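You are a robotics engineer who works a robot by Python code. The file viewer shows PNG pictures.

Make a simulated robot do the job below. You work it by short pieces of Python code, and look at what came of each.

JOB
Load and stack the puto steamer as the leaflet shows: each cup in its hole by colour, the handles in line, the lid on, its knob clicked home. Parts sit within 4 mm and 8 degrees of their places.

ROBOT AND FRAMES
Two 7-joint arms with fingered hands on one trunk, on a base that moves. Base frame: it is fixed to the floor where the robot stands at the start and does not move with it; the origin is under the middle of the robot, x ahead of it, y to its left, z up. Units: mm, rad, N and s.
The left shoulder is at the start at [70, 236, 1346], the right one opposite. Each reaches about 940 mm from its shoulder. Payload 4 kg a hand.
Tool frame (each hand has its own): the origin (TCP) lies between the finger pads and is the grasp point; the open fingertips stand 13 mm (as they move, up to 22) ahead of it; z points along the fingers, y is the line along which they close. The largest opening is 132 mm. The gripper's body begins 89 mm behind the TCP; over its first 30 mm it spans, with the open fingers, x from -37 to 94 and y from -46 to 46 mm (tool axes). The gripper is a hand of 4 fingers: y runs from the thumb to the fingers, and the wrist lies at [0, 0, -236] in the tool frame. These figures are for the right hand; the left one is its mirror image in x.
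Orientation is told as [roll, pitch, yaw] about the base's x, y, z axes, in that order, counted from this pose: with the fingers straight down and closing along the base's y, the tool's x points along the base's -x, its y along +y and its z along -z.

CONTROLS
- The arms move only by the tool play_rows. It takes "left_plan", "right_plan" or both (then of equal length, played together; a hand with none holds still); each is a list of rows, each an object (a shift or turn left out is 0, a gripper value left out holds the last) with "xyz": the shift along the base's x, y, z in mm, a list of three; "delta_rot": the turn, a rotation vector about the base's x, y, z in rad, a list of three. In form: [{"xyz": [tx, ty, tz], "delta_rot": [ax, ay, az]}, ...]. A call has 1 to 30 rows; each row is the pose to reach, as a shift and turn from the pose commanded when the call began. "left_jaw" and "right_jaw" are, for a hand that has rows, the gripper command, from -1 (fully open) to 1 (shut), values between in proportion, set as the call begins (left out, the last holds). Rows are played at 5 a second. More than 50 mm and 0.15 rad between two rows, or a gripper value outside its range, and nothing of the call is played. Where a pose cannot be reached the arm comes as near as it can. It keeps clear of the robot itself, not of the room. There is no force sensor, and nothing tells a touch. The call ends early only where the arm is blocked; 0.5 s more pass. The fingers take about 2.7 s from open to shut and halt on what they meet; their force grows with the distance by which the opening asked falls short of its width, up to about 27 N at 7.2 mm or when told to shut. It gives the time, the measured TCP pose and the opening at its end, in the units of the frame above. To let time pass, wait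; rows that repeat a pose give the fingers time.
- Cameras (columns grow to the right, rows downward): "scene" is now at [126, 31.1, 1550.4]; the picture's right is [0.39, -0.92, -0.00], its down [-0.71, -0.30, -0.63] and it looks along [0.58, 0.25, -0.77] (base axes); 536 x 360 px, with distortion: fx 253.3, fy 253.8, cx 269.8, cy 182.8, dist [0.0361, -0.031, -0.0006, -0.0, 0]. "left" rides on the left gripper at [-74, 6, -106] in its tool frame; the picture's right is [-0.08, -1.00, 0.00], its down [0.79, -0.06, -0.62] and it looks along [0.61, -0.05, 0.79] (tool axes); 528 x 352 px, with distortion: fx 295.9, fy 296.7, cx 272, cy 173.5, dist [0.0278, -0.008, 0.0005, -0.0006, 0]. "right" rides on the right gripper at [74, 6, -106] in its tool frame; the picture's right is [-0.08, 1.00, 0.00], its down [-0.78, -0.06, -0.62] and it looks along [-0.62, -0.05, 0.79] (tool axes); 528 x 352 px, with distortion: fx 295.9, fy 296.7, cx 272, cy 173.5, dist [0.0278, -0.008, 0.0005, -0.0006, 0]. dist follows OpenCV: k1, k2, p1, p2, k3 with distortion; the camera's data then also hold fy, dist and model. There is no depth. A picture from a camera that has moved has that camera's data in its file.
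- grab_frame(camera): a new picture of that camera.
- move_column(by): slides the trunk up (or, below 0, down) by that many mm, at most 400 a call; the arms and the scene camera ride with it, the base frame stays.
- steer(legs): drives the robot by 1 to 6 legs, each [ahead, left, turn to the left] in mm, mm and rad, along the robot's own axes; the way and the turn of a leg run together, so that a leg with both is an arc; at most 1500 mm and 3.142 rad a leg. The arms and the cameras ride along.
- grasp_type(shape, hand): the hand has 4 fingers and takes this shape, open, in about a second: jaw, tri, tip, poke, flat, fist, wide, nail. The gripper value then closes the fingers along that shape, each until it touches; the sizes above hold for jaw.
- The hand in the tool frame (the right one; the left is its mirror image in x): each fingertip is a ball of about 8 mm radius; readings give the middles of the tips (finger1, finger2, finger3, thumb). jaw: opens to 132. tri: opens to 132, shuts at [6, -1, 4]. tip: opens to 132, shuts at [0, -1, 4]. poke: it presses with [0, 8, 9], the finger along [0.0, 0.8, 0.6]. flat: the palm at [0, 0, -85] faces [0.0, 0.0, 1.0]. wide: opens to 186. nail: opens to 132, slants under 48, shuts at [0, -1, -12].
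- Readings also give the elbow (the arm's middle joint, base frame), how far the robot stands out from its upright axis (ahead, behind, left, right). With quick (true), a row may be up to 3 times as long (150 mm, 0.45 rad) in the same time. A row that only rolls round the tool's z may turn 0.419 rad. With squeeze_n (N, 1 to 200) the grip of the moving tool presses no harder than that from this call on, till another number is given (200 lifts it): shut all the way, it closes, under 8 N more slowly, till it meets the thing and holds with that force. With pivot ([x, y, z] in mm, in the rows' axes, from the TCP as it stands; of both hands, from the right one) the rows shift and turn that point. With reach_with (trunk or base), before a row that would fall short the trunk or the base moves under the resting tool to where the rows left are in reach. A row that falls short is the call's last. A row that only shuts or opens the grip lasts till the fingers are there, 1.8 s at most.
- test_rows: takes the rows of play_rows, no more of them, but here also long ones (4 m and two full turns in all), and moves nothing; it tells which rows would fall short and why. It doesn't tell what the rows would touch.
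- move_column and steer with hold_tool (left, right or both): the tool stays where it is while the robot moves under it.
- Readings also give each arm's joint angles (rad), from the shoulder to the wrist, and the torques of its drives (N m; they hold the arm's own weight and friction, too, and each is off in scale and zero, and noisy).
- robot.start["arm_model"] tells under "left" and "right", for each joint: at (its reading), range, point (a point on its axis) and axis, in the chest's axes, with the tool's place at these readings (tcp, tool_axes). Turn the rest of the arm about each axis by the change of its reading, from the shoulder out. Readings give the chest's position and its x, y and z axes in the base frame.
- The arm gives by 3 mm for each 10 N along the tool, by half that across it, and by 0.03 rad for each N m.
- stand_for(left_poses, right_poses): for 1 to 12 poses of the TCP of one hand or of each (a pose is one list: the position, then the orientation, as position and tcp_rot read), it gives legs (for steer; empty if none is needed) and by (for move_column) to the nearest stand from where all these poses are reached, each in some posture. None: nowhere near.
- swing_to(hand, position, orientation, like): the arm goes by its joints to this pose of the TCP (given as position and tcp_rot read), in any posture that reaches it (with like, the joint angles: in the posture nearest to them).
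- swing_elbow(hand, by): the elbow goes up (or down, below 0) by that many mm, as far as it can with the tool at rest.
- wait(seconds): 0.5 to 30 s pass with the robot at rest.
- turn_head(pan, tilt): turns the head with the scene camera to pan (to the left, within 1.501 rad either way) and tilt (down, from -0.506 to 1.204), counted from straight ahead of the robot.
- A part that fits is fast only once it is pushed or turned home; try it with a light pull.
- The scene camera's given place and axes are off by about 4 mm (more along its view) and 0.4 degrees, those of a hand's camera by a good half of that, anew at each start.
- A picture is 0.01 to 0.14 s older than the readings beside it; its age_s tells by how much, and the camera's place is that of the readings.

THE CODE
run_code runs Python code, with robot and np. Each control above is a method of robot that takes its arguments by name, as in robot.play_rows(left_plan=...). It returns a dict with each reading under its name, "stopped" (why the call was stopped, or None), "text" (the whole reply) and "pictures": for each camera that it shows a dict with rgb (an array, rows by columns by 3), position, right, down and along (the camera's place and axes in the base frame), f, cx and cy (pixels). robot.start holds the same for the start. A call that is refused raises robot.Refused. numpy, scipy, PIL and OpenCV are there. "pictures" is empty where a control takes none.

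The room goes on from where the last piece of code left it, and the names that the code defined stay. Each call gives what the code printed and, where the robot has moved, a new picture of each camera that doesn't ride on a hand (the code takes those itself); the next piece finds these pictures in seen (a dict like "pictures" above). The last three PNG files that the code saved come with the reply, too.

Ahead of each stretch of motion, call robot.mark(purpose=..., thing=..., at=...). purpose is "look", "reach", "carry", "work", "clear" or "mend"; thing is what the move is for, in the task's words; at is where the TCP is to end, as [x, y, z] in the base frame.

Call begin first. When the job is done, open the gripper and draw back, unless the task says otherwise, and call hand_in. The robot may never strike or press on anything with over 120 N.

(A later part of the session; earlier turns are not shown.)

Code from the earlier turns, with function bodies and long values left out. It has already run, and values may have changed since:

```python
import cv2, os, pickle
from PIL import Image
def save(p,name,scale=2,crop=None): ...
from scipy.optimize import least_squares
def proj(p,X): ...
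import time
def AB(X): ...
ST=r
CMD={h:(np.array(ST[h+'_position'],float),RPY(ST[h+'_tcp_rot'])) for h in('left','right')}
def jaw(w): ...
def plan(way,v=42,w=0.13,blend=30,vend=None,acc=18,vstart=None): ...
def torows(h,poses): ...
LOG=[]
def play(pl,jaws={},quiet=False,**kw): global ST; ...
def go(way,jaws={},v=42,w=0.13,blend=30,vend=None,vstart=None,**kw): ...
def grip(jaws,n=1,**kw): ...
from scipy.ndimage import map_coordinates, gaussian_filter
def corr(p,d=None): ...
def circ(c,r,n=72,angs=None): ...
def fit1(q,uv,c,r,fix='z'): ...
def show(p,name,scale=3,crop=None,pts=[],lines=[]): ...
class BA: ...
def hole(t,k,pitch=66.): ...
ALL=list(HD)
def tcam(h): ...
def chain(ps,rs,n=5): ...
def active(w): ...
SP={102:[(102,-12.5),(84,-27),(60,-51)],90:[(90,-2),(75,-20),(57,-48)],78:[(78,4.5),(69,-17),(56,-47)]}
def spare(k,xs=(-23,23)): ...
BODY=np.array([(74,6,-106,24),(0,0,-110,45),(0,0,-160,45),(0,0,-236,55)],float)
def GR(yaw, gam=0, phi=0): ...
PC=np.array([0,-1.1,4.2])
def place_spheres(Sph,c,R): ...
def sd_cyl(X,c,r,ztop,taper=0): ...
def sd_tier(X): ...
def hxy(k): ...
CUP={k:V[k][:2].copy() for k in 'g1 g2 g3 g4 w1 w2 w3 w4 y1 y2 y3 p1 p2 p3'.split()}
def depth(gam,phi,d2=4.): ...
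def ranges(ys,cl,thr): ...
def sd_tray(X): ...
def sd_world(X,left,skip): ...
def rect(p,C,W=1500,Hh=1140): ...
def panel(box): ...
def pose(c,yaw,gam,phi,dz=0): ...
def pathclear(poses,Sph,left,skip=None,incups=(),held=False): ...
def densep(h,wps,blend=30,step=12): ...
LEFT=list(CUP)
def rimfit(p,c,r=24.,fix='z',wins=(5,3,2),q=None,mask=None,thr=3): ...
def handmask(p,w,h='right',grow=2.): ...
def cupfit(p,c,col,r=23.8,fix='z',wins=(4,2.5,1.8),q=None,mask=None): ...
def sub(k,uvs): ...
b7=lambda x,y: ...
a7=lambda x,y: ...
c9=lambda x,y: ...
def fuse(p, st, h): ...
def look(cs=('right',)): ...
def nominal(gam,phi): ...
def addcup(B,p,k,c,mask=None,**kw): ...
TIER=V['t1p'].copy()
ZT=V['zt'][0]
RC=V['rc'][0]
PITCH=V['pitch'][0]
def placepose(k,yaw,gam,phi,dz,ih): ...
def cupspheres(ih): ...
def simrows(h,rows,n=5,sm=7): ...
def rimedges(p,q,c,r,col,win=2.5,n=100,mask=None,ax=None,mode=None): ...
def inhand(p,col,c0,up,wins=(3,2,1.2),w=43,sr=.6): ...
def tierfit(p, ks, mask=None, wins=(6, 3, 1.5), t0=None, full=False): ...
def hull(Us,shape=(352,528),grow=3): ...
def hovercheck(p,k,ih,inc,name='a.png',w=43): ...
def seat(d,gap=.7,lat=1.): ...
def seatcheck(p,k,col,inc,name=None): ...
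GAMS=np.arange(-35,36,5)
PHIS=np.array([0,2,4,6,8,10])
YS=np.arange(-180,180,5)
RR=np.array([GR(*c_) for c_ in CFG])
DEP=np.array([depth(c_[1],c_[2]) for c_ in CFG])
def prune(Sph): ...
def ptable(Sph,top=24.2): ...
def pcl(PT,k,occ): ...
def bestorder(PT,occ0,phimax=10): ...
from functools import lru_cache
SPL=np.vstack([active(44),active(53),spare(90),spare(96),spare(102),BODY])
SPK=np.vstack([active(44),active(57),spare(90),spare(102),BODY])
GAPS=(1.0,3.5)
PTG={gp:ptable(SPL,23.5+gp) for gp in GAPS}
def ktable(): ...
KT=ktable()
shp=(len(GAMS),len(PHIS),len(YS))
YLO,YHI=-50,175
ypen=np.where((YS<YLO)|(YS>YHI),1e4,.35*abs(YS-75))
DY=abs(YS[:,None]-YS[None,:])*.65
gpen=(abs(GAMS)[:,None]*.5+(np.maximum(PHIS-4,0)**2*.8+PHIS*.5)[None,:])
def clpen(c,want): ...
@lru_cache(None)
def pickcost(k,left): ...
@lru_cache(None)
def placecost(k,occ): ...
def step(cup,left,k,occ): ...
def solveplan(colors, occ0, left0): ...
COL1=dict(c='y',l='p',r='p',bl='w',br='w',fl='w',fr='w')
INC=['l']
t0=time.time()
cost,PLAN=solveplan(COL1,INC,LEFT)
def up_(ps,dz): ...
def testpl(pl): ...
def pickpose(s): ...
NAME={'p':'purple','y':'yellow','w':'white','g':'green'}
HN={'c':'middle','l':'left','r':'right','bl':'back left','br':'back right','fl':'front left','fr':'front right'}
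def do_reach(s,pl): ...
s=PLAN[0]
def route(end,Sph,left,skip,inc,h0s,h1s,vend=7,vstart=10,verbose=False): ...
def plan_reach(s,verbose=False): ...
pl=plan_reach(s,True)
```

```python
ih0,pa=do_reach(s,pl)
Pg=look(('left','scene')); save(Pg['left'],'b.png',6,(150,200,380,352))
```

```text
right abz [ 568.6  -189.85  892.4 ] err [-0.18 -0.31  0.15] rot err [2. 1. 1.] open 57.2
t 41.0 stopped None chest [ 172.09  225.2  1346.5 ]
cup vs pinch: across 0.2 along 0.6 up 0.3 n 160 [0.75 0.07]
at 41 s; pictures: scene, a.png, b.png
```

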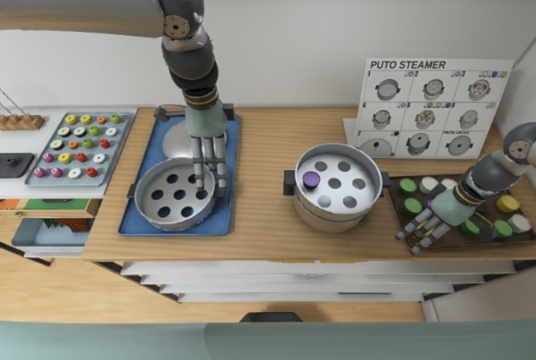

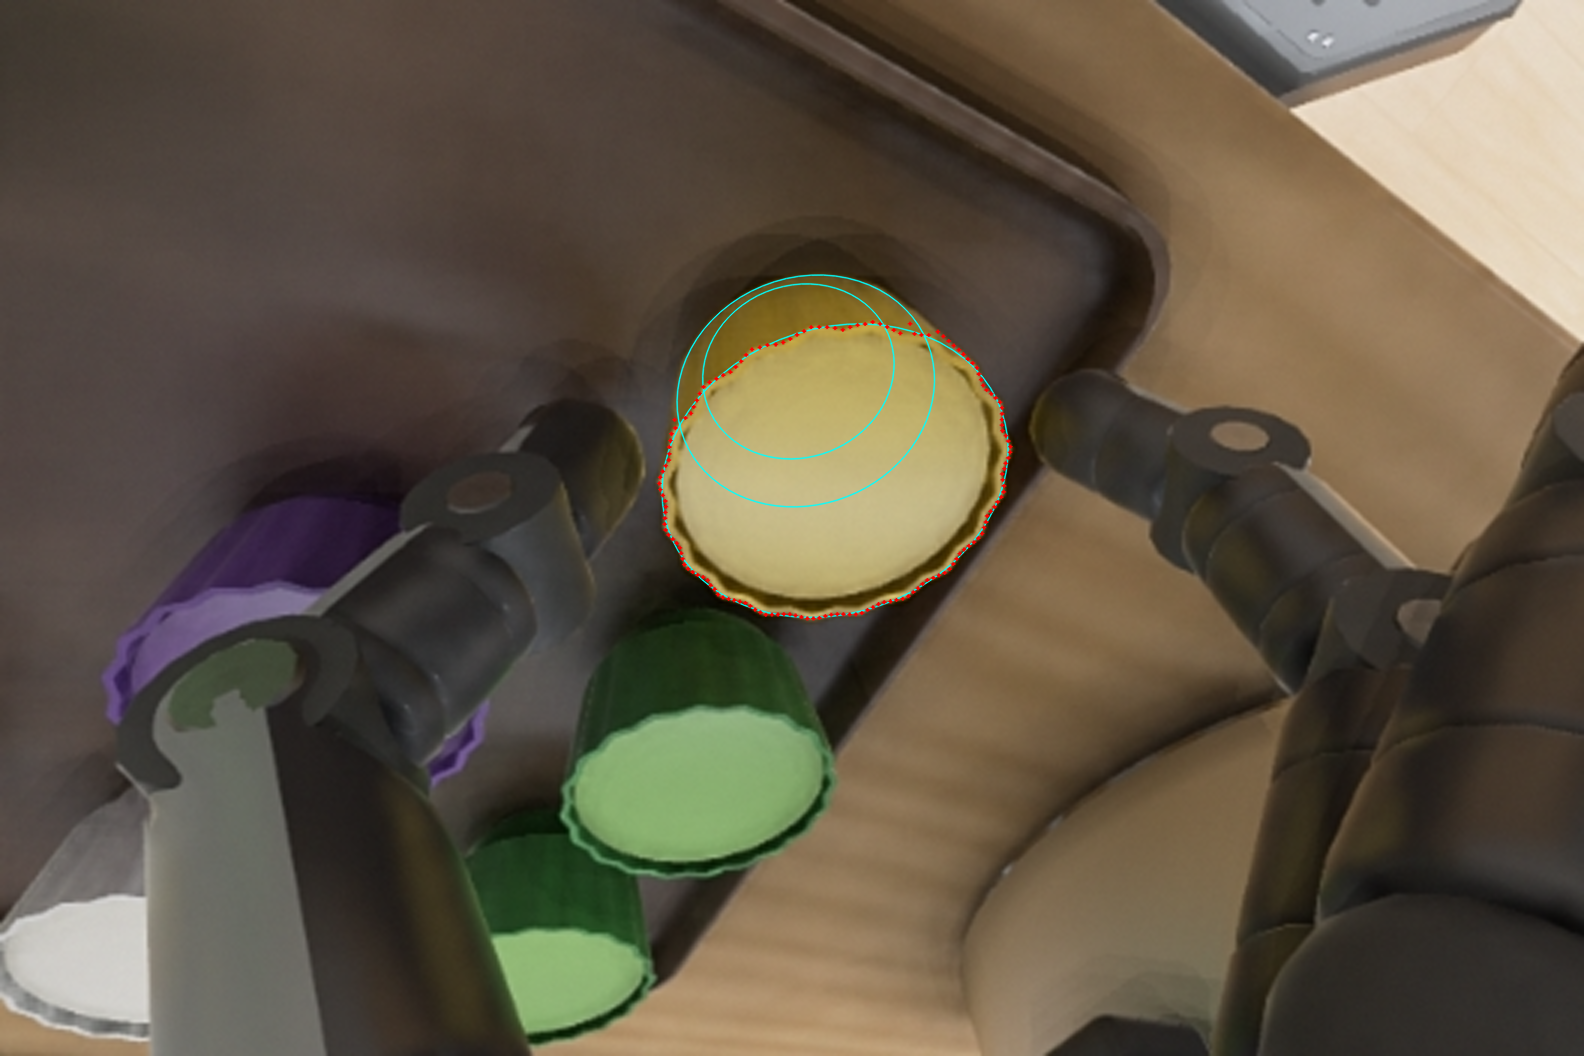

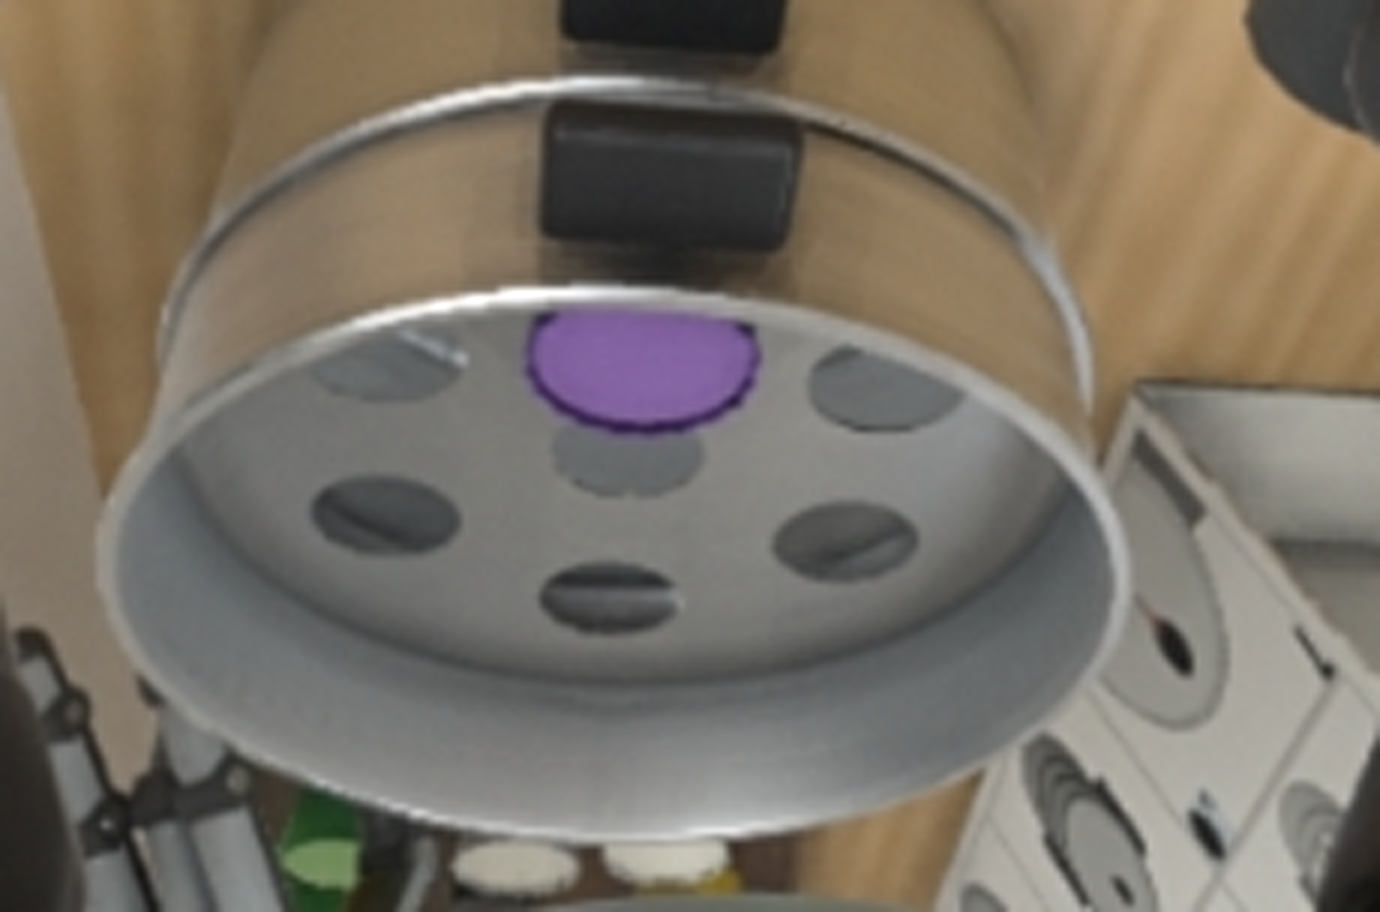

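```python
def do_grip(s,ih0,sq=5):
    r=grip({'right':jaw(42)},squeeze_n=sq); p=look()['right']
    ih=inhand(p,s['cup'][0],ih0[0],ih0[1]); print('gripped',ih[0],'moved',ih[0]-ih0[0],'tilt',ih[2],'spare',r['right_fingertips'][0],r['right_fingertips'][2])
    assert 39.5<r['right_opening']<47
    return ih,p
def do_carry(s,ih,hover=16):
    gp_=(s['hole'],s['yplace'],s['gam'],s['phi'])
    Sph=np.vstack([active(44),spare(90),spare(102),BODY,cupspheres(ih)]); end=placepose(*gp_,hover,ih)
    left=[k for k in LEFT if k!=s['cup']]
    st=CMD['right']; CMD['right']=st
    pl=route(end,Sph,left,None,INC,(60,90,120,150),(50,65),vend=7,vstart=8); assert testpl(pl)
    robot.mark(purpose='carry',thing=NAME[s['cup'][0]]+' cup into the '+HN[s['hole']]+' hole',at=list(placepose(*gp_,0,ih)[0]))
    r=play(pl); LEFT.remove(s['cup']); p=look()['right']
    ih2=inhand(p,s['cup'][0],ih[0],ih[1],wins=(2,1.5,1.2)); print('held',ih2[0],'slip',ih2[0]-ih[0],ih2[2],'spare',r['right_fingertips'][0],r['right_fingertips'][2])
    d,t=hovercheck(p,s['hole'],ih2,INC); return d,ih2,p
ih,pb=do_grip(s,ih0)
d,ih2,pc=do_carry(s,ih)
```

```text
right abz [ 568.56 -189.95  892.6 ] err [-0.22 -0.4   0.35] rot err [ 3. -0. -1.] open 43.7
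t 42.5 stopped None chest [ 172.04  225.11 1346.5 ]
gripped [-0.16  1.15 -4.47] moved [ 0.02  0.23 -0.13] tilt [-0.7   0.45] spare [23.8, 95.1, -6.9] [-23.7, 93.5, -4.7]
route 15 rows (150, 50, (45, 45)) clear start -1.3 end 7.9
right abz [670.96  50.39 990.8 ] err [-0.44 -1.34 -1.24] rot err [-2. -0. -3.] open 42.1
t 46.0 stopped None chest [ 173.33  226.51 1347.2 ]
held [-0.38  1.05 -4.13] slip [-0.21 -0.1   0.35] [-1.04  0.17] spare [23.1, 92.1, -4.1] [-23.5, 86.2, 0.3]
tier seen [671.    52.43 955.59  -1.33] dt [-0.14  0.48 -1.06  0.05] res 0.38 {'c': 18, 'r': 72, 'bl': 43, 'br': 12, 'fl': 68, 'fr': 16} | hole-foot [ 0.27  0.71 -7.78] tilt [ 1.12 -0.33]
at 46 s; pictures: scene, a.png
```

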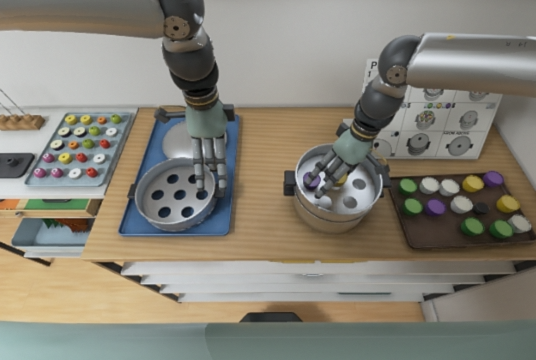

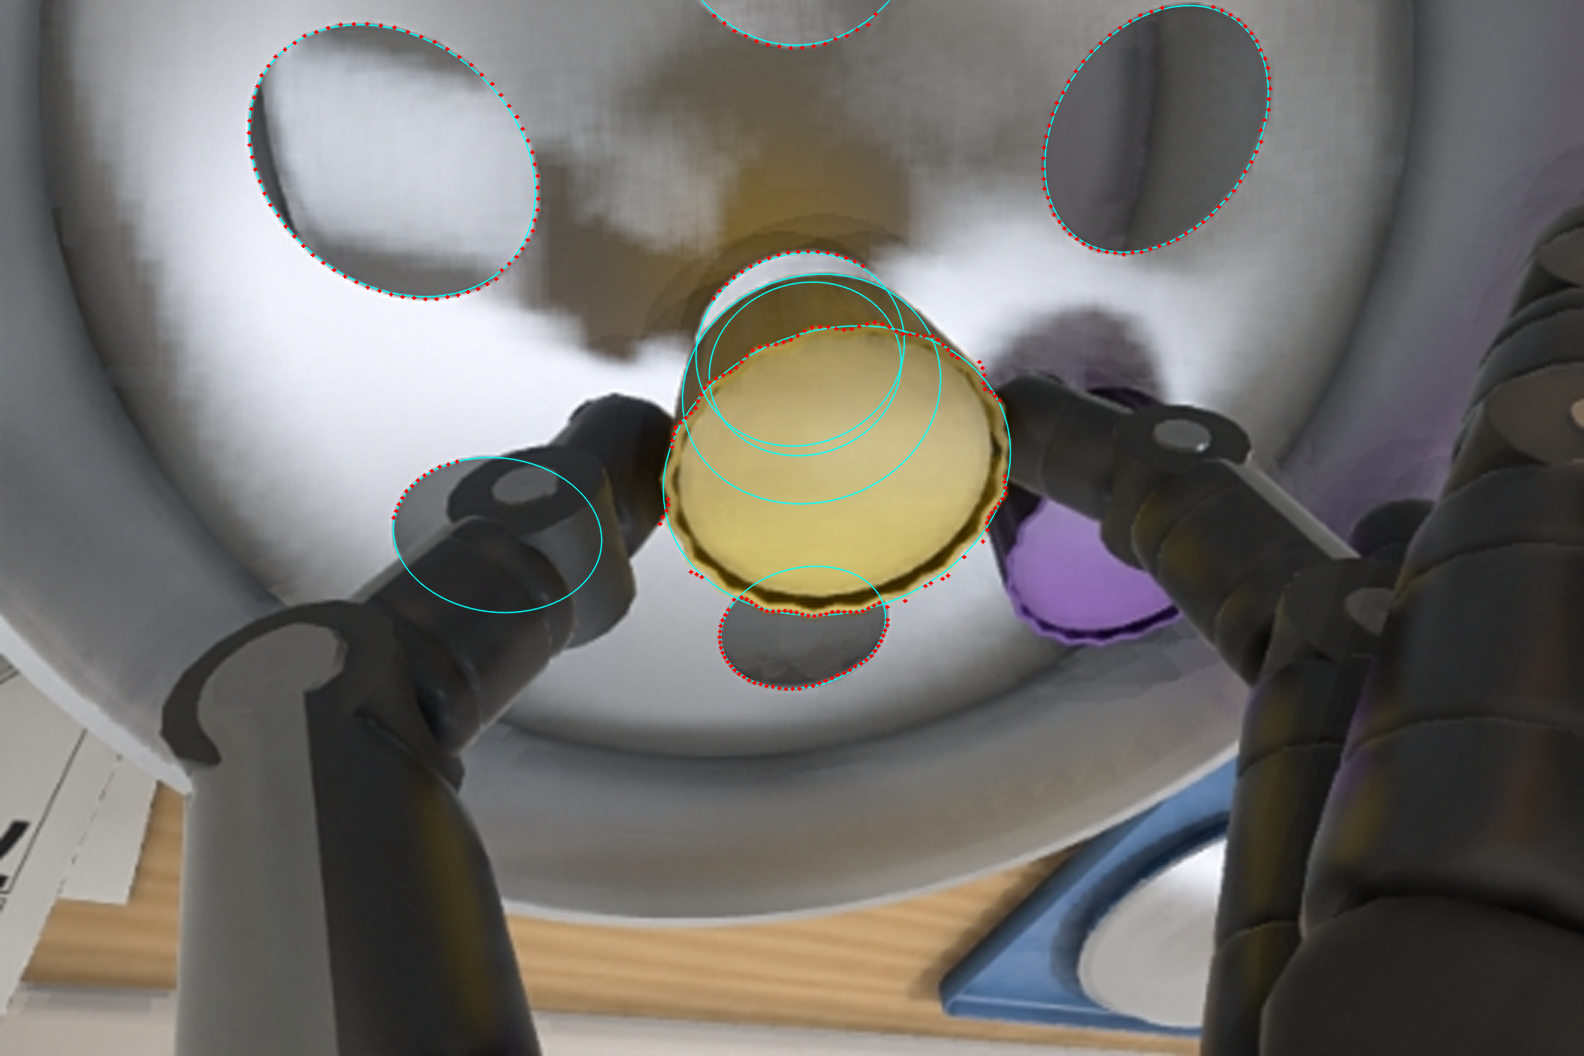

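```python
SP[84]=[(84,1.5),(72,-18.5),(56.5,-47.5)]
def seatclear(d,gap):
    p0,Rr_=CMD['right']; ps=(p0+np.r_[d[:2],d[2]-8+gap],Rr_)
    return [round(float(pathclear([ps],S_,[],None,INC)[0]),1) for S_ in(active(44),active(53),spare(78),spare(84),spare(90),spare(96),spare(102))]
def do_seat(s,d,gap=None):
    gap=s['gap'] if gap is None else gap
    print('clear at seat',seatclear(d,gap))
    r=seat(d,gap); p1=look()['right']; print(r['right_fingertips'][0],r['right_fingertips'][2])
    robot.mark(purpose='clear',thing=NAME[s['cup'][0]]+' cup',at=list(CMD['right'][0]+[0,0,50]))
    r=grip({'right':jaw(53.5)}); Pn=look(('right','left')); p2=Pn['right']; INC.append(s['hole'])
    q=corr(p2); c=hole(TIER,s['hole'],PITCH)+[0,0,23.3]; pt,Rt=p2['tcp']
    ih=inhand(p2,s['cup'][0],(c-pt)@Rt,Rt.T@[0,0,1.],w=53.5,sr=.5)
    print('seated rim - nominal',AB(pt+Rt@ih[0]-c),'tilt',ih[2],'n',ih[3])
    Image.fromarray(np.hstack([show(p1,None,1.5),show(p2,None,1.5,lines=[proj(q,circ(c,RC))])])).save('b.png'); save(Pn['left'],'c.png',4,(150,215,380,352))
    return Pn
Pn=do_seat(s,d)
```

```text
clear at seat [5.7, 4.9, 0.8, 6.6, 6.9, 4.3, 6.7]
right abz [671.82  52.31 980.7 ] err [ 0.15 -0.13  0.93] rot err [-1. -1. -3.] open 42.4
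t 47.1 stopped None chest [ 173.42  226.47 1347.1 ]
[22.5, 87.2, -1.3] [-23.7, 83.6, 0.8]
right abz [671.82  52.31 981.  ] err [ 0.15 -0.13  1.23] rot err [-1. -1. -3.] open 52.3
t 48.6 stopped None chest [ 173.42  226.47 1347.1 ]
seated rim - nominal [ 0.41  1.8  -3.49] tilt [-2.47  5.55] n 133
at 49 s; pictures: scene, b.png, c.png
```

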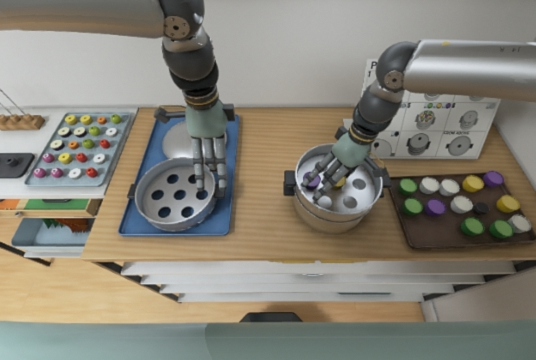

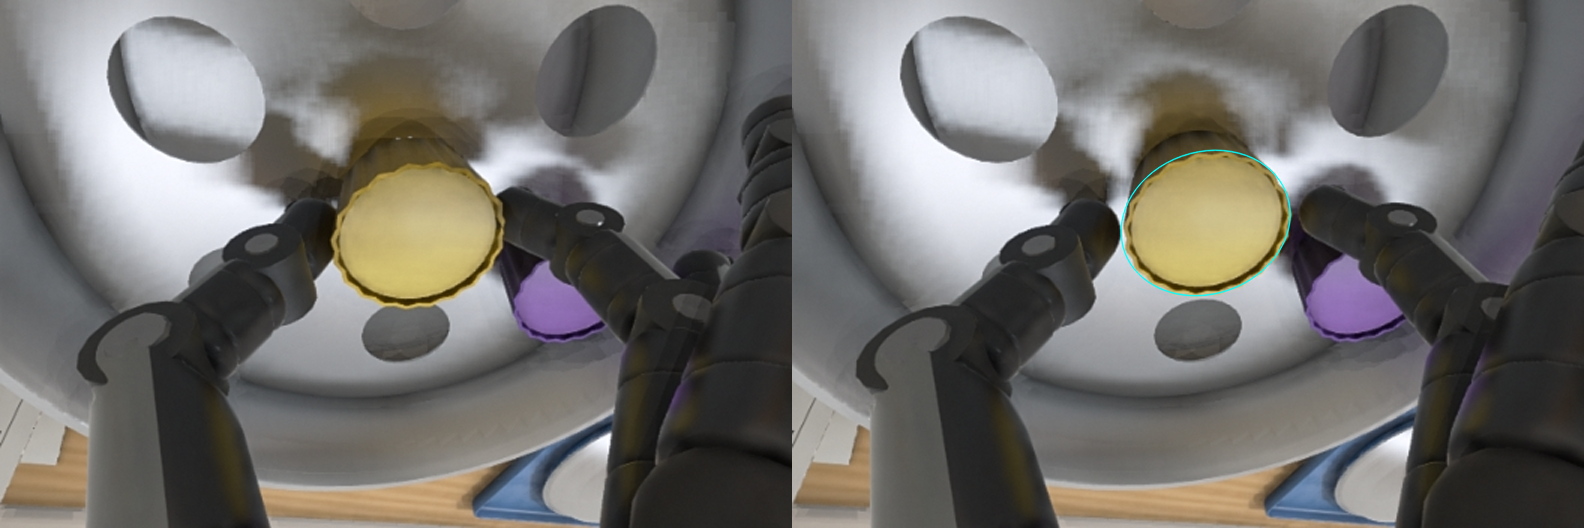

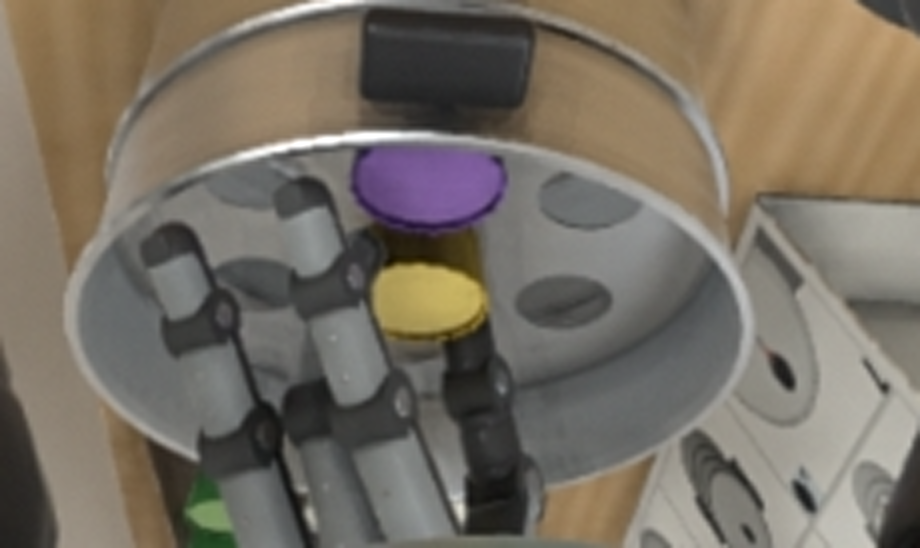

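```python
p2=Pn['right']; q=corr(p2); t,E,res=tierfit(p2,['r','fl','fr','bl'],handmask(p2,53)|hull([proj(q,circ(hole(TIER,'c',PITCH)+[0,0,22],25))]),wins=(3,1.5)); print(t,res)
c=hole(t,'c',PITCH)+[0,0,22]
for w_ in(3,2,1.2):
    e=rimedges(p2,q,c,RC,'y',w_,n=160,mask=handmask(p2,53,grow=-2),mode='chroma'); c,_,f=fit1(q,e,c,RC,'r')
print(AB(c-hole(t,'c',PITCH)),len(e),f.std())
show(p2,'a.png',7,(200,70,350,220),pts=[e],lines=[proj(q,circ(c,RC))])
SPL=np.vstack([active(44),active(53),spare(84),spare(90),spare(96),spare(102),BODY])
SPK=np.vstack([active(44),active(57),spare(90),spare(102),BODY])
PTG={gp:ptable(SPL,23.5+gp) for gp in GAPS}; placecost.cache_clear()
cost,PLAN=solveplan(COL1,INC,LEFT); print(cost)
for s_ in PLAN: print(s_)
```

```text
[670.91  53.28 955.89  -1.24] 0.36777368111311814
[ 0.97 -0.09 22.83] 160 0.8935736447973289
1000000000.0
at 49 s; pictures: a.png
```

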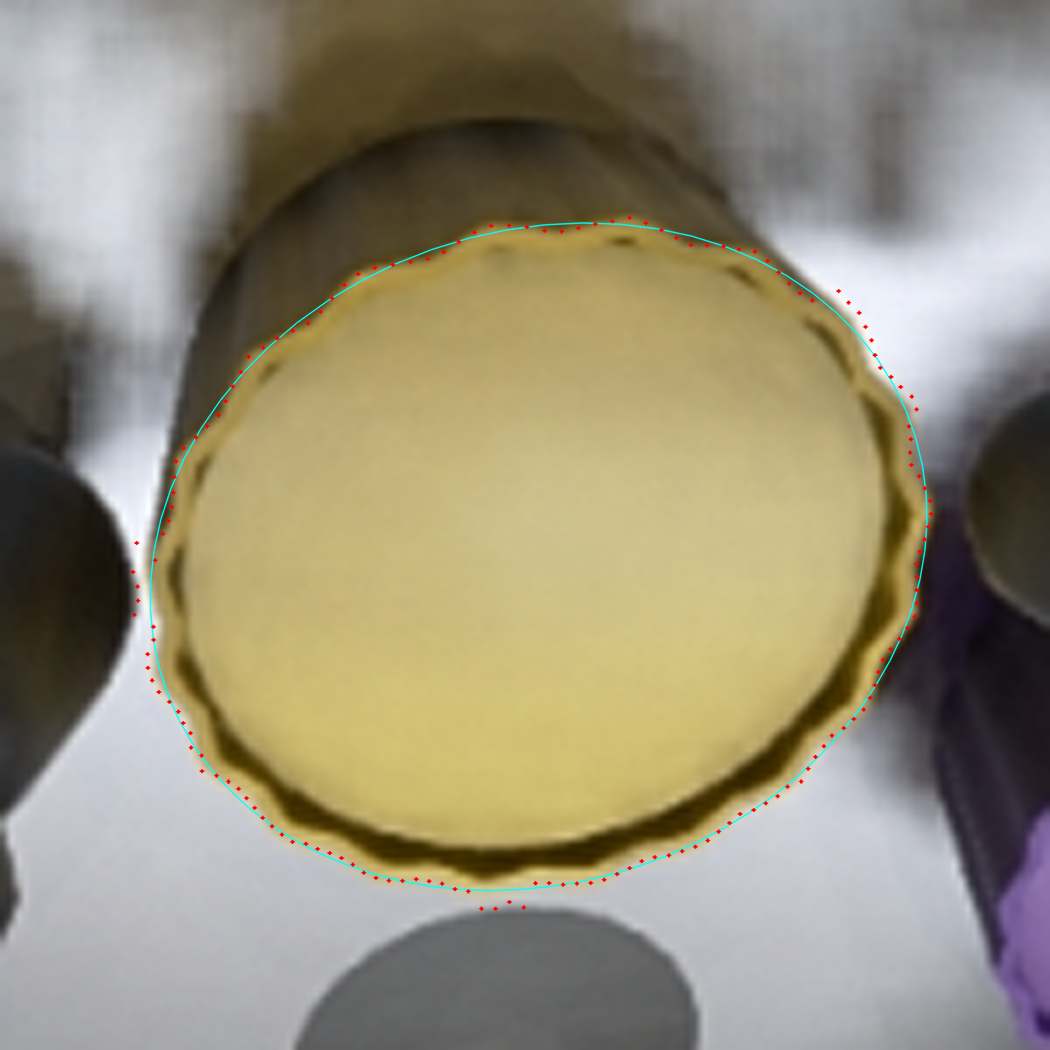

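```python
for c_,r_ in LOG: print(r_['clock'],r_['right_opening'],r_['right_fingertips'][0][1:],r_['right_fingertips'][2][1:],r_['right_fingertips'][1][1:],r_['right_fingertips'][3][1:],'|',r_['left_opening'],r_['left_fingertips'][0][1:])
for nm,sps in(('102',[102]),('96+',[96,102]),('90+',[90,96,102]),('84+',[84,90,96,102])):
    Sph=np.vstack([active(44),active(53),BODY]+[spare(k) for k in sps])
    for top in(24.5,27,28.5):
        best=[]
        for gam in range(10,56,5):
            for phi in(4,6,8,10,12):
                for y in range(-105,-69,5):
                    X,rr=place_spheres(Sph,np.r_[hxy('l'),top-depth(gam,phi)],GR(y,gam,phi)); d=sd_tier(X)
                    for o in ALL:
                        if o!='l': d=np.minimum(d,sd_cyl(X,hxy(o),24.3,23,.12))
                    best.append((round(float((d-rr).min()),1),gam,phi,y))
        print(nm,top,sorted(best)[-3:])
```

```text
11.2 79.7 [102.7, -13.4] [103.3, -13.4] [48.3, 5.2] [-49.2, 2.9] | 80.2 [102.6, -11.8]
12.7 71.2 [101.2, -10.9] [100.9, -11.3] [42.7, 5.6] [-44.6, 4.0] | 68.9 [103.3, -12.1]
14.8 42.8 [90.0, -1.6] [89.4, -1.1] [28.1, 5.4] [-30.9, 2.8] | 43.4 [89.1, -2.4]
16.0 42.8 [84.3, 2.3] [84.0, 2.4] [28.1, 5.4] [-30.9, 2.8] | 43.4 [78.1, 4.4]
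20.4 42.7 [84.3, 2.3] [84.0, 2.4] [28.1, 5.4] [-30.9, 2.8] | 43.3 [78.1, 4.4]
21.7 42.3 [84.3, 2.3] [84.0, 2.4] [28.1, 5.4] [-30.9, 2.8] | 43.3 [78.1, 4.4]
23.5 67.5 [101.8, -11.7] [102.0, -12.6] [42.2, 5.0] [-44.1, 3.4] | 67.2 [98.9, -9.8]
26.3 58.1 [102.9, -12.8] [102.0, -12.6] [37.2, 5.0] [-39.5, 4.0] | 67.2 [98.9, -9.8]
27.5 58.1 [102.9, -12.8] [102.0, -12.6] [37.2, 5.0] [-39.5, 4.0] | 67.2 [98.9, -9.8]
29.0 42.9 [95.5, -6.4] [94.0, -4.0] [27.5, 4.1] [-30.7, 3.6] | 67.2 [98.9, -9.8]
30.9 42.2 [92.4, -4.7] [90.3, -3.7] [29.5, 4.7] [-30.9, 3.6] | 67.2 [98.9, -9.8]
34.0 42.4 [87.2, 0.1] [87.8, -0.9] [29.5, 4.7] [-30.9, 3.1] | 67.2 [98.9, -9.8]
35.1 43.1 [93.9, -5.7] [95.2, -6.0] [29.5, 4.7] [-30.9, 3.1] | 67.2 [98.9, -9.8]
36.6 53.3 [99.9, -9.9] [98.3, -9.2] [33.5, 5.3] [-35.8, 3.5] | 67.2 [98.9, -9.8]
41.0 57.2 [99.9, -9.9] [96.4, -7.7] [36.2, 5.1] [-38.0, 2.8] | 67.2 [98.9, -9.8]
42.5 43.7 [95.1, -6.9] [93.5, -4.7] [27.7, 5.5] [-30.2, 2.8] | 67.2 [98.9, -9.8]
46.0 42.1 [92.1, -4.1] [86.2, 0.3] [27.7, 5.5] [-30.6, 4.9] | 67.2 [98.9, -9.8]
47.1 42.4 [87.2, -1.3] [83.6, 0.8] [27.7, 5.5] [-30.9, 3.1] | 67.2 [98.9, -9.8]
48.6 52.3 [98.2, -7.8] [99.3, -9.2] [34.1, 5.8] [-36.0, 2.8] | 67.2 [98.9, -9.8]
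102 24.5 [(4.3, 10, 8, -90), (4.8, 15, 8, -90), (4.9, 20, 6, -90)]
102 27 [(5.9, 15, 6, -90), (6.2, 20, 6, -90), (6.3, 25, 4, -90)]
102 28.5 [(6.2, 20, 6, -90), (6.4, 25, 4, -90), (6.5, 20, 4, -90)]
96+ 24.5 [(2.0, 25, 10, -85), (2.3, 10, 10, -95), (2.5, 25, 8, -85)]
96+ 27 [(3.7, 30, 6, -85), (4.3, 15, 10, -90), (4.4, 10, 10, -95)]
96+ 28.5 [(5.1, 20, 8, -90), (5.2, 15, 10, -90), (5.4, 10, 10, -95)]
90+ 24.5 [(0.3, 25, 6, -95), (0.3, 25, 12, -85), (0.4, 15, 12, -90)]
90+ 27 [(2.4, 10, 12, -90), (2.6, 25, 10, -85), (2.9, 15, 12, -90)]
90+ 28.5 [(3.4, 10, 12, -90), (3.4, 20, 10, -90), (4.2, 15, 12, -90)]
84+ 24.5 [(-0.3, 20, 10, -90), (-0.3, 20, 12, -90), (-0.3, 25, 10, -90)]
84+ 27 [(1.0, 20, 10, -90), (1.3, 20, 12, -90), (1.3, 25, 10, -90)]
84+ 28.5 [(1.4, 30, 8, -90), (1.8, 20, 12, -90), (2.2, 25, 10, -90)]
at 49 s; pictures: none, as the robot has not moved
```

```python
CT=23.
def seat(d,gap=1.2,lat=1.):
    p0,Rr_=CMD['right']; dl=np.r_[d[:2]*lat,0]; dz=d[2]-9+gap
    return go({'right':[(p0+dl+[0,0,min(0,d[2]+4)],Rr_),(p0+dl+[0,0,dz],Rr_)]},v=7,blend=2,vend=3)
def seatclear(d,gap):
    p0,Rr_=CMD['right']; ps=(p0+np.r_[d[:2],d[2]-9+gap],Rr_)
    return [round(float(pathclear([ps],S_,[],None,INC)[0]),1) for S_ in(active(44),active(53),spare(78),spare(84),spare(90),spare(96),spare(102))]
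def ptable(Sph,top):
    Sph=prune(Sph); X0=np.einsum('nij,kj->nki',RR,Sph[:,:3]-PC); X0[...,2]+=(top-DEP)[:,None]; out={}
    for k in ALL:
        X=X0+np.r_[hxy(k),0]; out[k]={'wall':(sd_tier(X)-Sph[:,3]).min(1)}
        for o in ALL:
            if o!=k: out[k][o]=(sd_cyl(X,hxy(o),24.3,23,.12)-Sph[:,3]).min(1)
    return out
GAPS=(1.2,4.2)
PTG={gp:ptable(SPL,23+gp) for gp in GAPS}
def clpen(c,want): return np.where(c<0.5,1e4,np.maximum(want-c,0)**2*12)
placecost.cache_clear(); pickcost.cache_clear()
cost,PLAN=solveplan(COL1,INC,LEFT); print(cost)
for s_ in PLAN: print(s_)
s=PLAN[0]; pl=plan_reach(s)
```

```text
615.0472234098531
{'cup': 'w4', 'hole': 'bl', 'gam': -25, 'phi': 0, 'ypick': 145, 'yplace': 175, 'gap': 1.2, 'clpick': 6.5, 'clplace': 4.5}
{'cup': 'w1', 'hole': 'br', 'gam': -20, 'phi': 4, 'ypick': 130, 'yplace': 120, 'gap': 4.2, 'clpick': 6.0, 'clplace': 4.2}
{'cup': 'p1', 'hole': 'r', 'gam': -30, 'phi': 2, 'ypick': 60, 'yplace': 60, 'gap': 1.2, 'clpick': 16.0, 'clplace': 4.8}
{'cup': 'w3', 'hole': 'fr', 'gam': -35, 'phi': 8, 'ypick': 30, 'yplace': 10, 'gap': 1.2, 'clpick': 8.0, 'clplace': 3.8}
{'cup': 'w2', 'hole': 'fl', 'gam': -25, 'phi': 10, 'ypick': 135, 'yplace': 150, 'gap': 4.2, 'clpick': 8.3, 'clplace': 1.4}
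route 23 rows (80, 45, (45, 45)) clear start 3.8 end 6.4
at 49 s; pictures: scene
```

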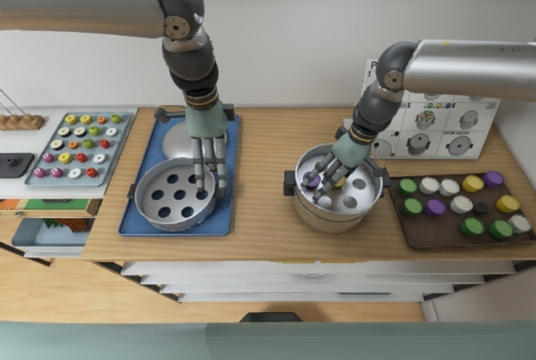

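```python
def nomih(s):
    c0,up=nominal(s['gam'],s['phi']); return (c0,up)
def testplan(PLAN):
    poses=[up_(CMD['right'],60)];names=['up']
    for s in PLAN:
        pk=pickpose(s); pp=placepose(s['hole'],s['yplace'],s['gam'],s['phi'],0,nomih(s))
        q=np.array(ST['right_joint angles'])
        rows=[up_(CMD['right'],60),up_(pk,130),pk,up_(pk,130),up_(pp,70),pp]
        r=robot.test_rows(right_plan=torows('right',rows)); print(s['cup'],s['hole'],r['text'].split('fingertips')[0][:700])
testplan(PLAN)
```

```text
w4 bl every row is in reach
right 
w1 br every row is in reach
right 
p1 r every row is in reach
right 
w3 fr right hand would fall short: row 2, 3, 4, 5 (row 2: joint 3, 5 at its end (1 is at the shoulder); short by 94.0 mm and 0.157 rad; another posture of the arm reaches the last pose; with reach_with the robot looks for a place from which the rows are in reach)
right 
w2 fl every row is in reach
right
at 49 s; pictures: scene
```

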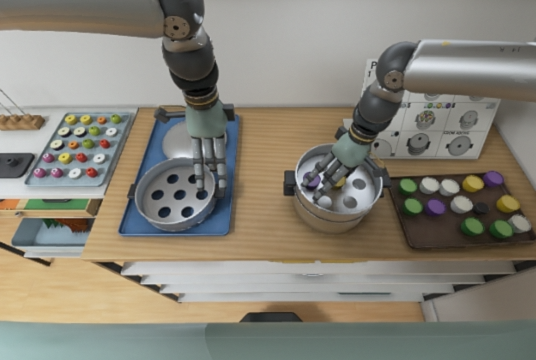

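```python
WV=(RR@np.array([0,0,-1.]))[:,:2]
def leanpen(xy,lim=14):
    u=np.array(xy)-[237,-10]; u/=np.linalg.norm(u); la=np.degrees(np.arcsin(WV@u)); return np.maximum(la-lim,0)**2*6
@lru_cache(None)
def pickcost(k,left):
    cl=np.min([KT[k]['wall']]+[KT[k][o] for o in left if o in KT[k]],0)
    c=clpen(cl,6.5)+np.maximum(KT[k]['reach']-660,0)*8+leanpen(CUP[k],10)
    c=c.reshape(shp)+ypen; M=c[...,:,None]+DY; return M.min(2),M.argmin(2),cl.reshape(shp)
@lru_cache(None)
def placecost(k,occ):
    cs=[];cls=[]
    for gp in GAPS:
        cl=pcl(PTG[gp],k,occ); cs.append(clpen(cl,5.)+(gp-1)*10); cls.append(cl)
    cs=np.array(cs); i=cs.argmin(0); return (cs.min(0)+leanpen(TIER[:2]+hxy(k),LEANLIM)).reshape(shp)+ypen,i.reshape(shp),np.array(cls)[i,np.arange(len(i))].reshape(shp)
LEANLIM=14
cost,PLAN=solveplan(COL1,INC,LEFT); print(cost)
for s_ in PLAN: print(s_)
testplan(PLAN)
```

```text
695.0869161398914
{'cup': 'w4', 'hole': 'bl', 'gam': -25, 'phi': 0, 'ypick': 145, 'yplace': 175, 'gap': 1.2, 'clpick': 6.5, 'clplace': 4.5}
{'cup': 'w1', 'hole': 'br', 'gam': -20, 'phi': 4, 'ypick': 130, 'yplace': 120, 'gap': 4.2, 'clpick': 6.0, 'clplace': 4.2}
{'cup': 'p1', 'hole': 'r', 'gam': -25, 'phi': 0, 'ypick': 55, 'yplace': 55, 'gap': 1.2, 'clpick': 15.4, 'clplace': 4.5}
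{'cup': 'w3', 'hole': 'fr', 'gam': -15, 'phi': 4, 'ypick': 25, 'yplace': 0, 'gap': 4.2, 'clpick': 8.3, 'clplace': 2.4}
{'cup': 'w2', 'hole': 'fl', 'gam': -25, 'phi': 10, 'ypick': 135, 'yplace': 150, 'gap': 4.2, 'clpick': 8.3, 'clplace': 1.4}
w4 bl every row is in reach
right 
w1 br every row is in reach
right 
p1 r every row is in reach
right 
w3 fr every row is in reach
right 
w2 fl every row is in reach
right
at 49 s; pictures: scene
```

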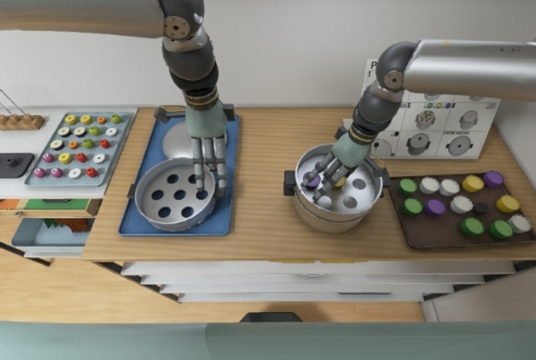

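```python
s=PLAN.pop(0) if isinstance(PLAN,list) else None
PLAN=list(PLAN); s=PLAN.pop(0); pl=plan_reach(s); ih0,pa=do_reach(s,pl); print(ST['right_fingertips'])
```

```text
route 23 rows (80, 45, (45, 45)) clear start 3.8 end 6.4
right abz [ 579.95 -457.76  895.4 ] err [-0.37 -0.98 -1.65] rot err [ 3.  2. -5.] open 57.7
t 53.8 stopped None chest [ 169.6   224.78 1348.3 ]
cup vs pinch: across -1.6 along 0.0 up 0.7 n 160 [0.02 0.01]
[[22.5, 102.2, -12.5], [0.2, 37.1, 4.7], [-23.3, 102.1, -11.1], [1.0, -39.0, 3.2]]
at 54 s; pictures: scene, a.png
```

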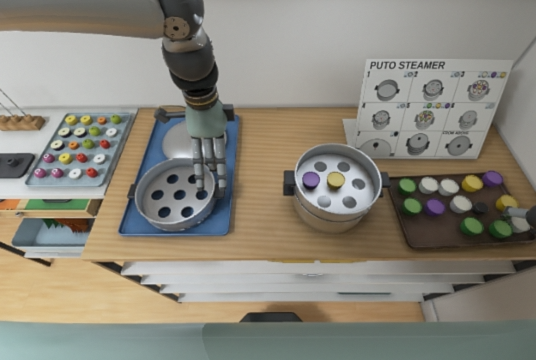

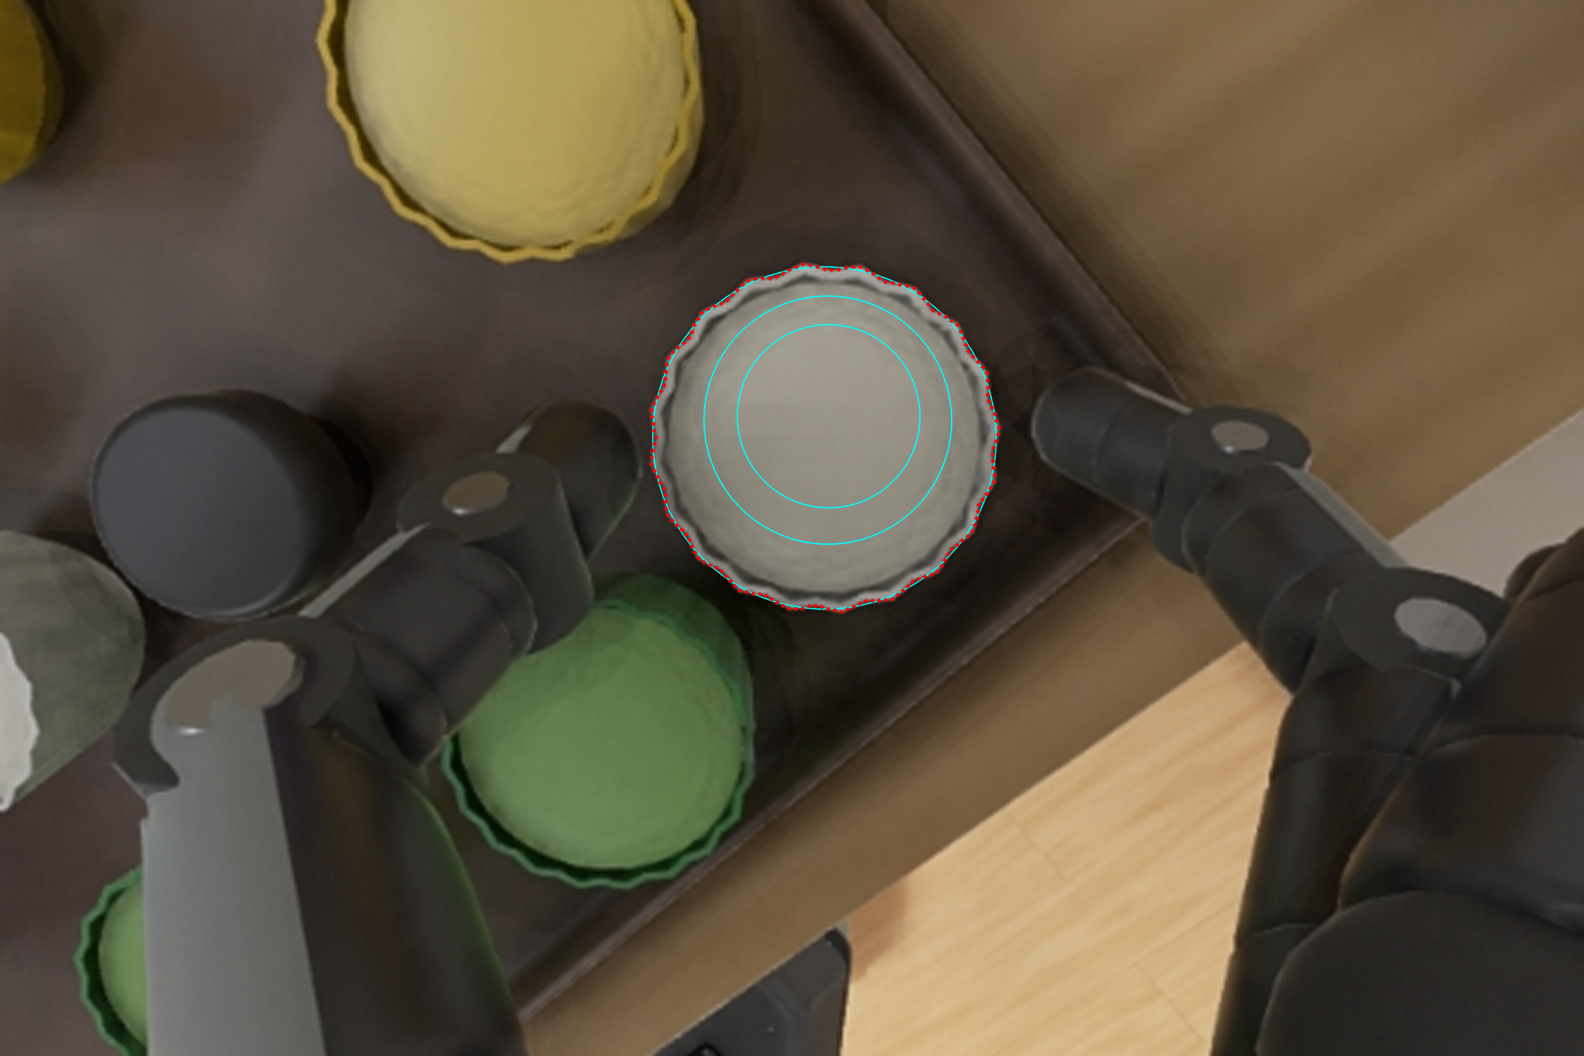

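```python
def do_grip(s,ih0,sq=200,ask=42):
    c0,up=nominal(s['gam'],s['phi']); ex=np.cross([0,1,0],up); ex/=np.linalg.norm(ex); ac=(ih0[0]-c0)@ex; p0,Rr_=CMD['right']
    if abs(ac)>1.2:
        r=play({'right':[(p0+Rr_@ex*ac,Rr_)]*4},{'right':jaw(ask)},squeeze_n=sq); ci=ih0[0]-ex*ac
    else: r=grip({'right':jaw(ask)},squeeze_n=sq); ci=ih0[0]
    p=look()['right']
    ih=inhand(p,s['cup'][0],ci,ih0[1]); print('gripped',ih[0],'vs nominal',ih[0]-c0,'tilt',ih[2],'spare',r['right_fingertips'][0],r['right_fingertips'][2])
    assert 39.5<r['right_opening']<46
    return ih,p
ih,pb=do_grip(s,ih0)
d,ih2,pc=do_carry(s,ih)
```

```text
right abz [ 581.01 -458.57  895.8 ] err [-0.58 -0.89 -1.25] rot err [ 3.  2. -7.] open 42.2
t 55.0 stopped None chest [ 169.56  224.69 1348.3 ]
gripped [ 1.59  0.18 -0.03] vs nominal [ 0.28  1.28 -1.43] tilt [-0.01  0.27] spare [23.1, 97.2, -7.7] [-23.5, 96.2, -7.5]
route 22 rows (120, 65, (45, 45)) clear start -0.3 end 7.9
right abz [726.03  83.95 996.5 ] err [-1.26  0.17  0.55] rot err [ 3. -1.  0.] open 42.8
t 59.9 stopped None chest [ 171.76  226.44 1347.  ]
held [ 0.68  0.69 -1.02] slip [-0.91  0.51 -0.99] [ 1.96 11.36] spare [22.5, 91.4, -3.2] [-22.5, 91.4, -2.6]
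tier seen [672.64  52.55 956.98  -1.39] dt [ 1.5   0.59  0.33 -0.01] res 0.21 {'br': 50, 'fl': 72, 'fr': 22} | hole-foot [-2.59  0.03 -9.65] tilt [-11.71  -0.72]
at 60 s; pictures: scene, a.png
```

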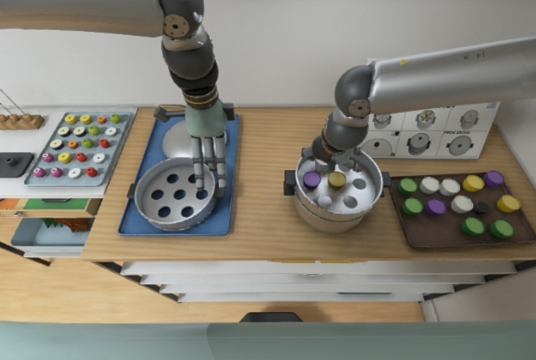

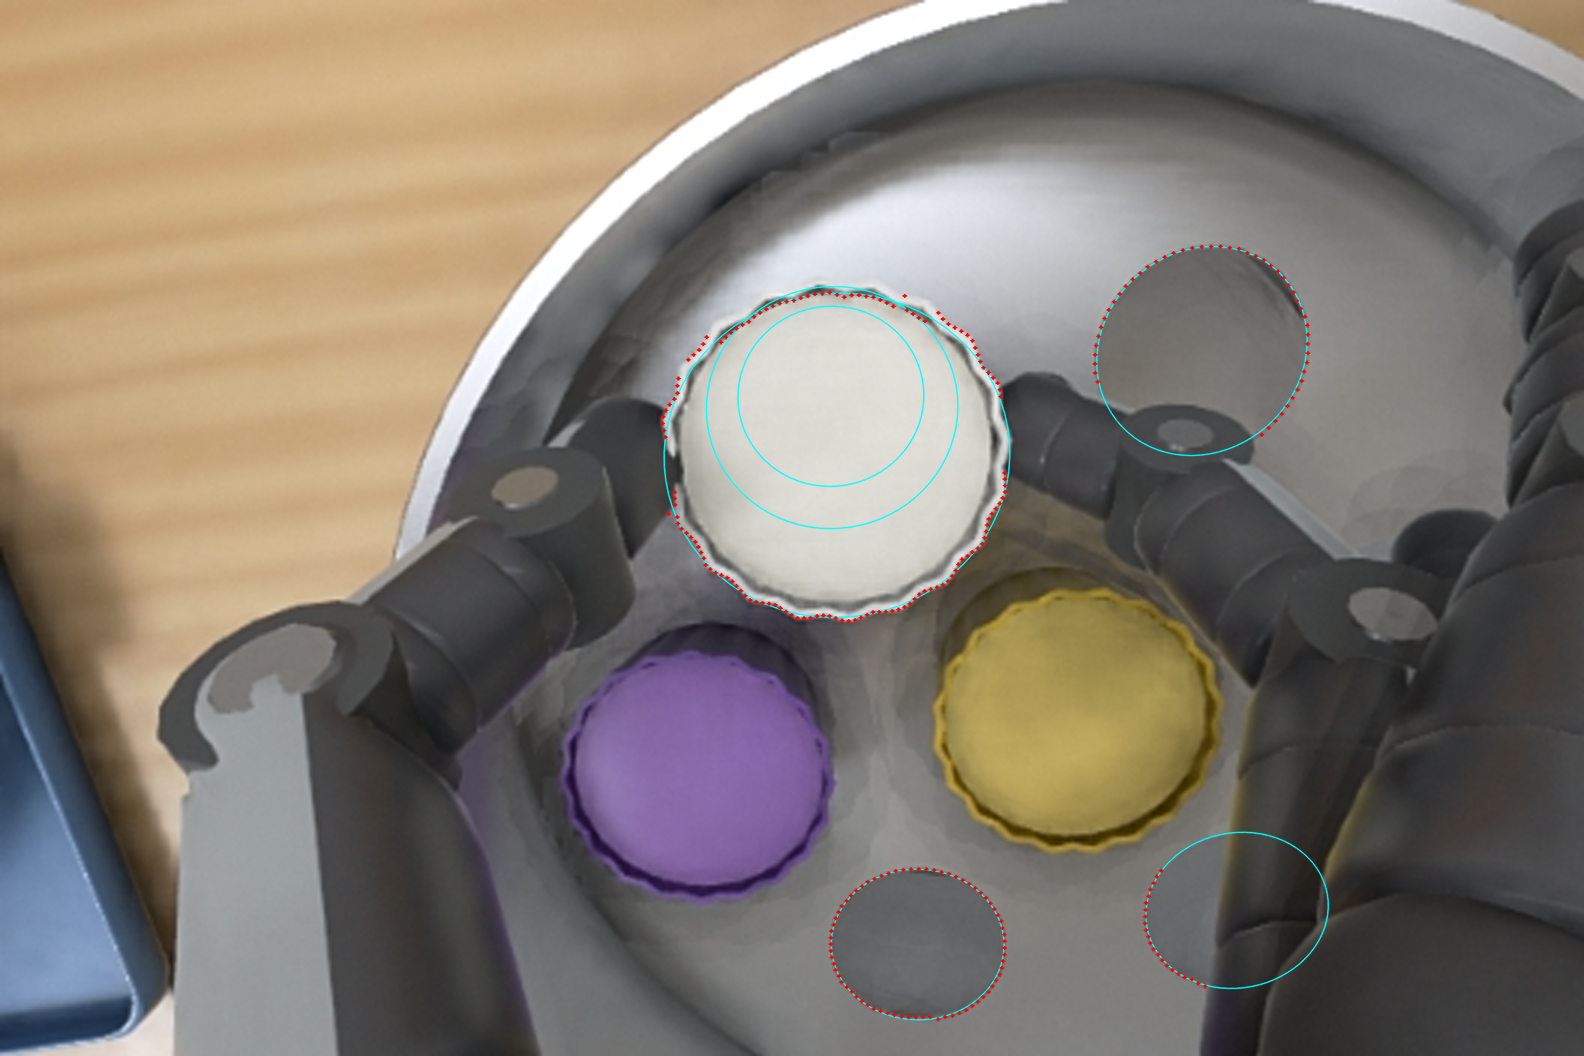

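```python
def held(pb,pc,ih):
    q=tcam('right'); m=np.zeros((352,528),np.uint8); U=ih[4][0]; cen=U.mean(0)
    cv2.fillPoly(m,[(cen+(U-cen)*.975).round().astype(np.int32)],1); cv2.fillPoly(m,[(cen+(U-cen)*.78).round().astype(np.int32)],0)
    def hp(p):
        g_=np.log(p['rgb'].astype(np.float32).mean(2)+8); mm=np.zeros_like(g_); cv2.fillPoly(mm,[(cen+(U-cen)*.99).round().astype(np.int32)],1)
        return (gaussian_filter(g_,.6)-gaussian_filter(g_*mm,4)/(gaussian_filter(mm,4)+1e-3)).astype(np.float32)
    A,Bb=hp(pb),hp(pc); yy,xx=np.nonzero(m); a=A[yy,xx]; a=(a-a.mean())/a.std(); dx=(xx-cen[0])/55;dy=(yy-cen[1])/55
    def f(x):
        b=map_coordinates(Bb,[yy+x[1]+x[4]*dx+x[5]*dy,xx+x[0]+x[2]*dx+x[3]*dy],order=1); return np.r_[(b-b.mean())/b.std()-a,x[2:]*2]
    x0=min(([u,v,0,0,0,0] for u in np.arange(-3,3.1,1) for v in np.arange(-4,4.1,1)),key=lambda x:(f(np.array(x))**2).sum())
    s_=least_squares(f,np.array(x0,float)+.01,diff_step=None,x_scale=1,loss='soft_l1'); x=s_.x
    print('image shift px',x,'match',round(1-(s_.fun**2).mean()/2,2)); return x
x=held(pb,pc,ih)
Image.fromarray(np.hstack([show(pb,None,5,(200,75,355,225),lines=ih[4][:1]),show(pc,None,5,(200,75,355,225),lines=ih[4][:1])])).save('b.png')
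d,t_=hovercheck(pc,s['hole'],ih,INC)
save(look(('left',))['left'],'c.png',5,(150,215,380,352))
```

```text
image shift px [ 0.41 -0.94  0.17 -0.03 -0.02 -0.07] match 0.9
tier seen [672.64  52.55 956.98  -1.39] dt [ 1.5   0.59  0.33 -0.01] res 0.21 {'br': 50, 'fl': 72, 'fr': 22} | hole-foot [ 2.1  -0.04 -8.51] tilt [-0.31 -0.13]
at 60 s; pictures: b.png, a.png, c.png
```

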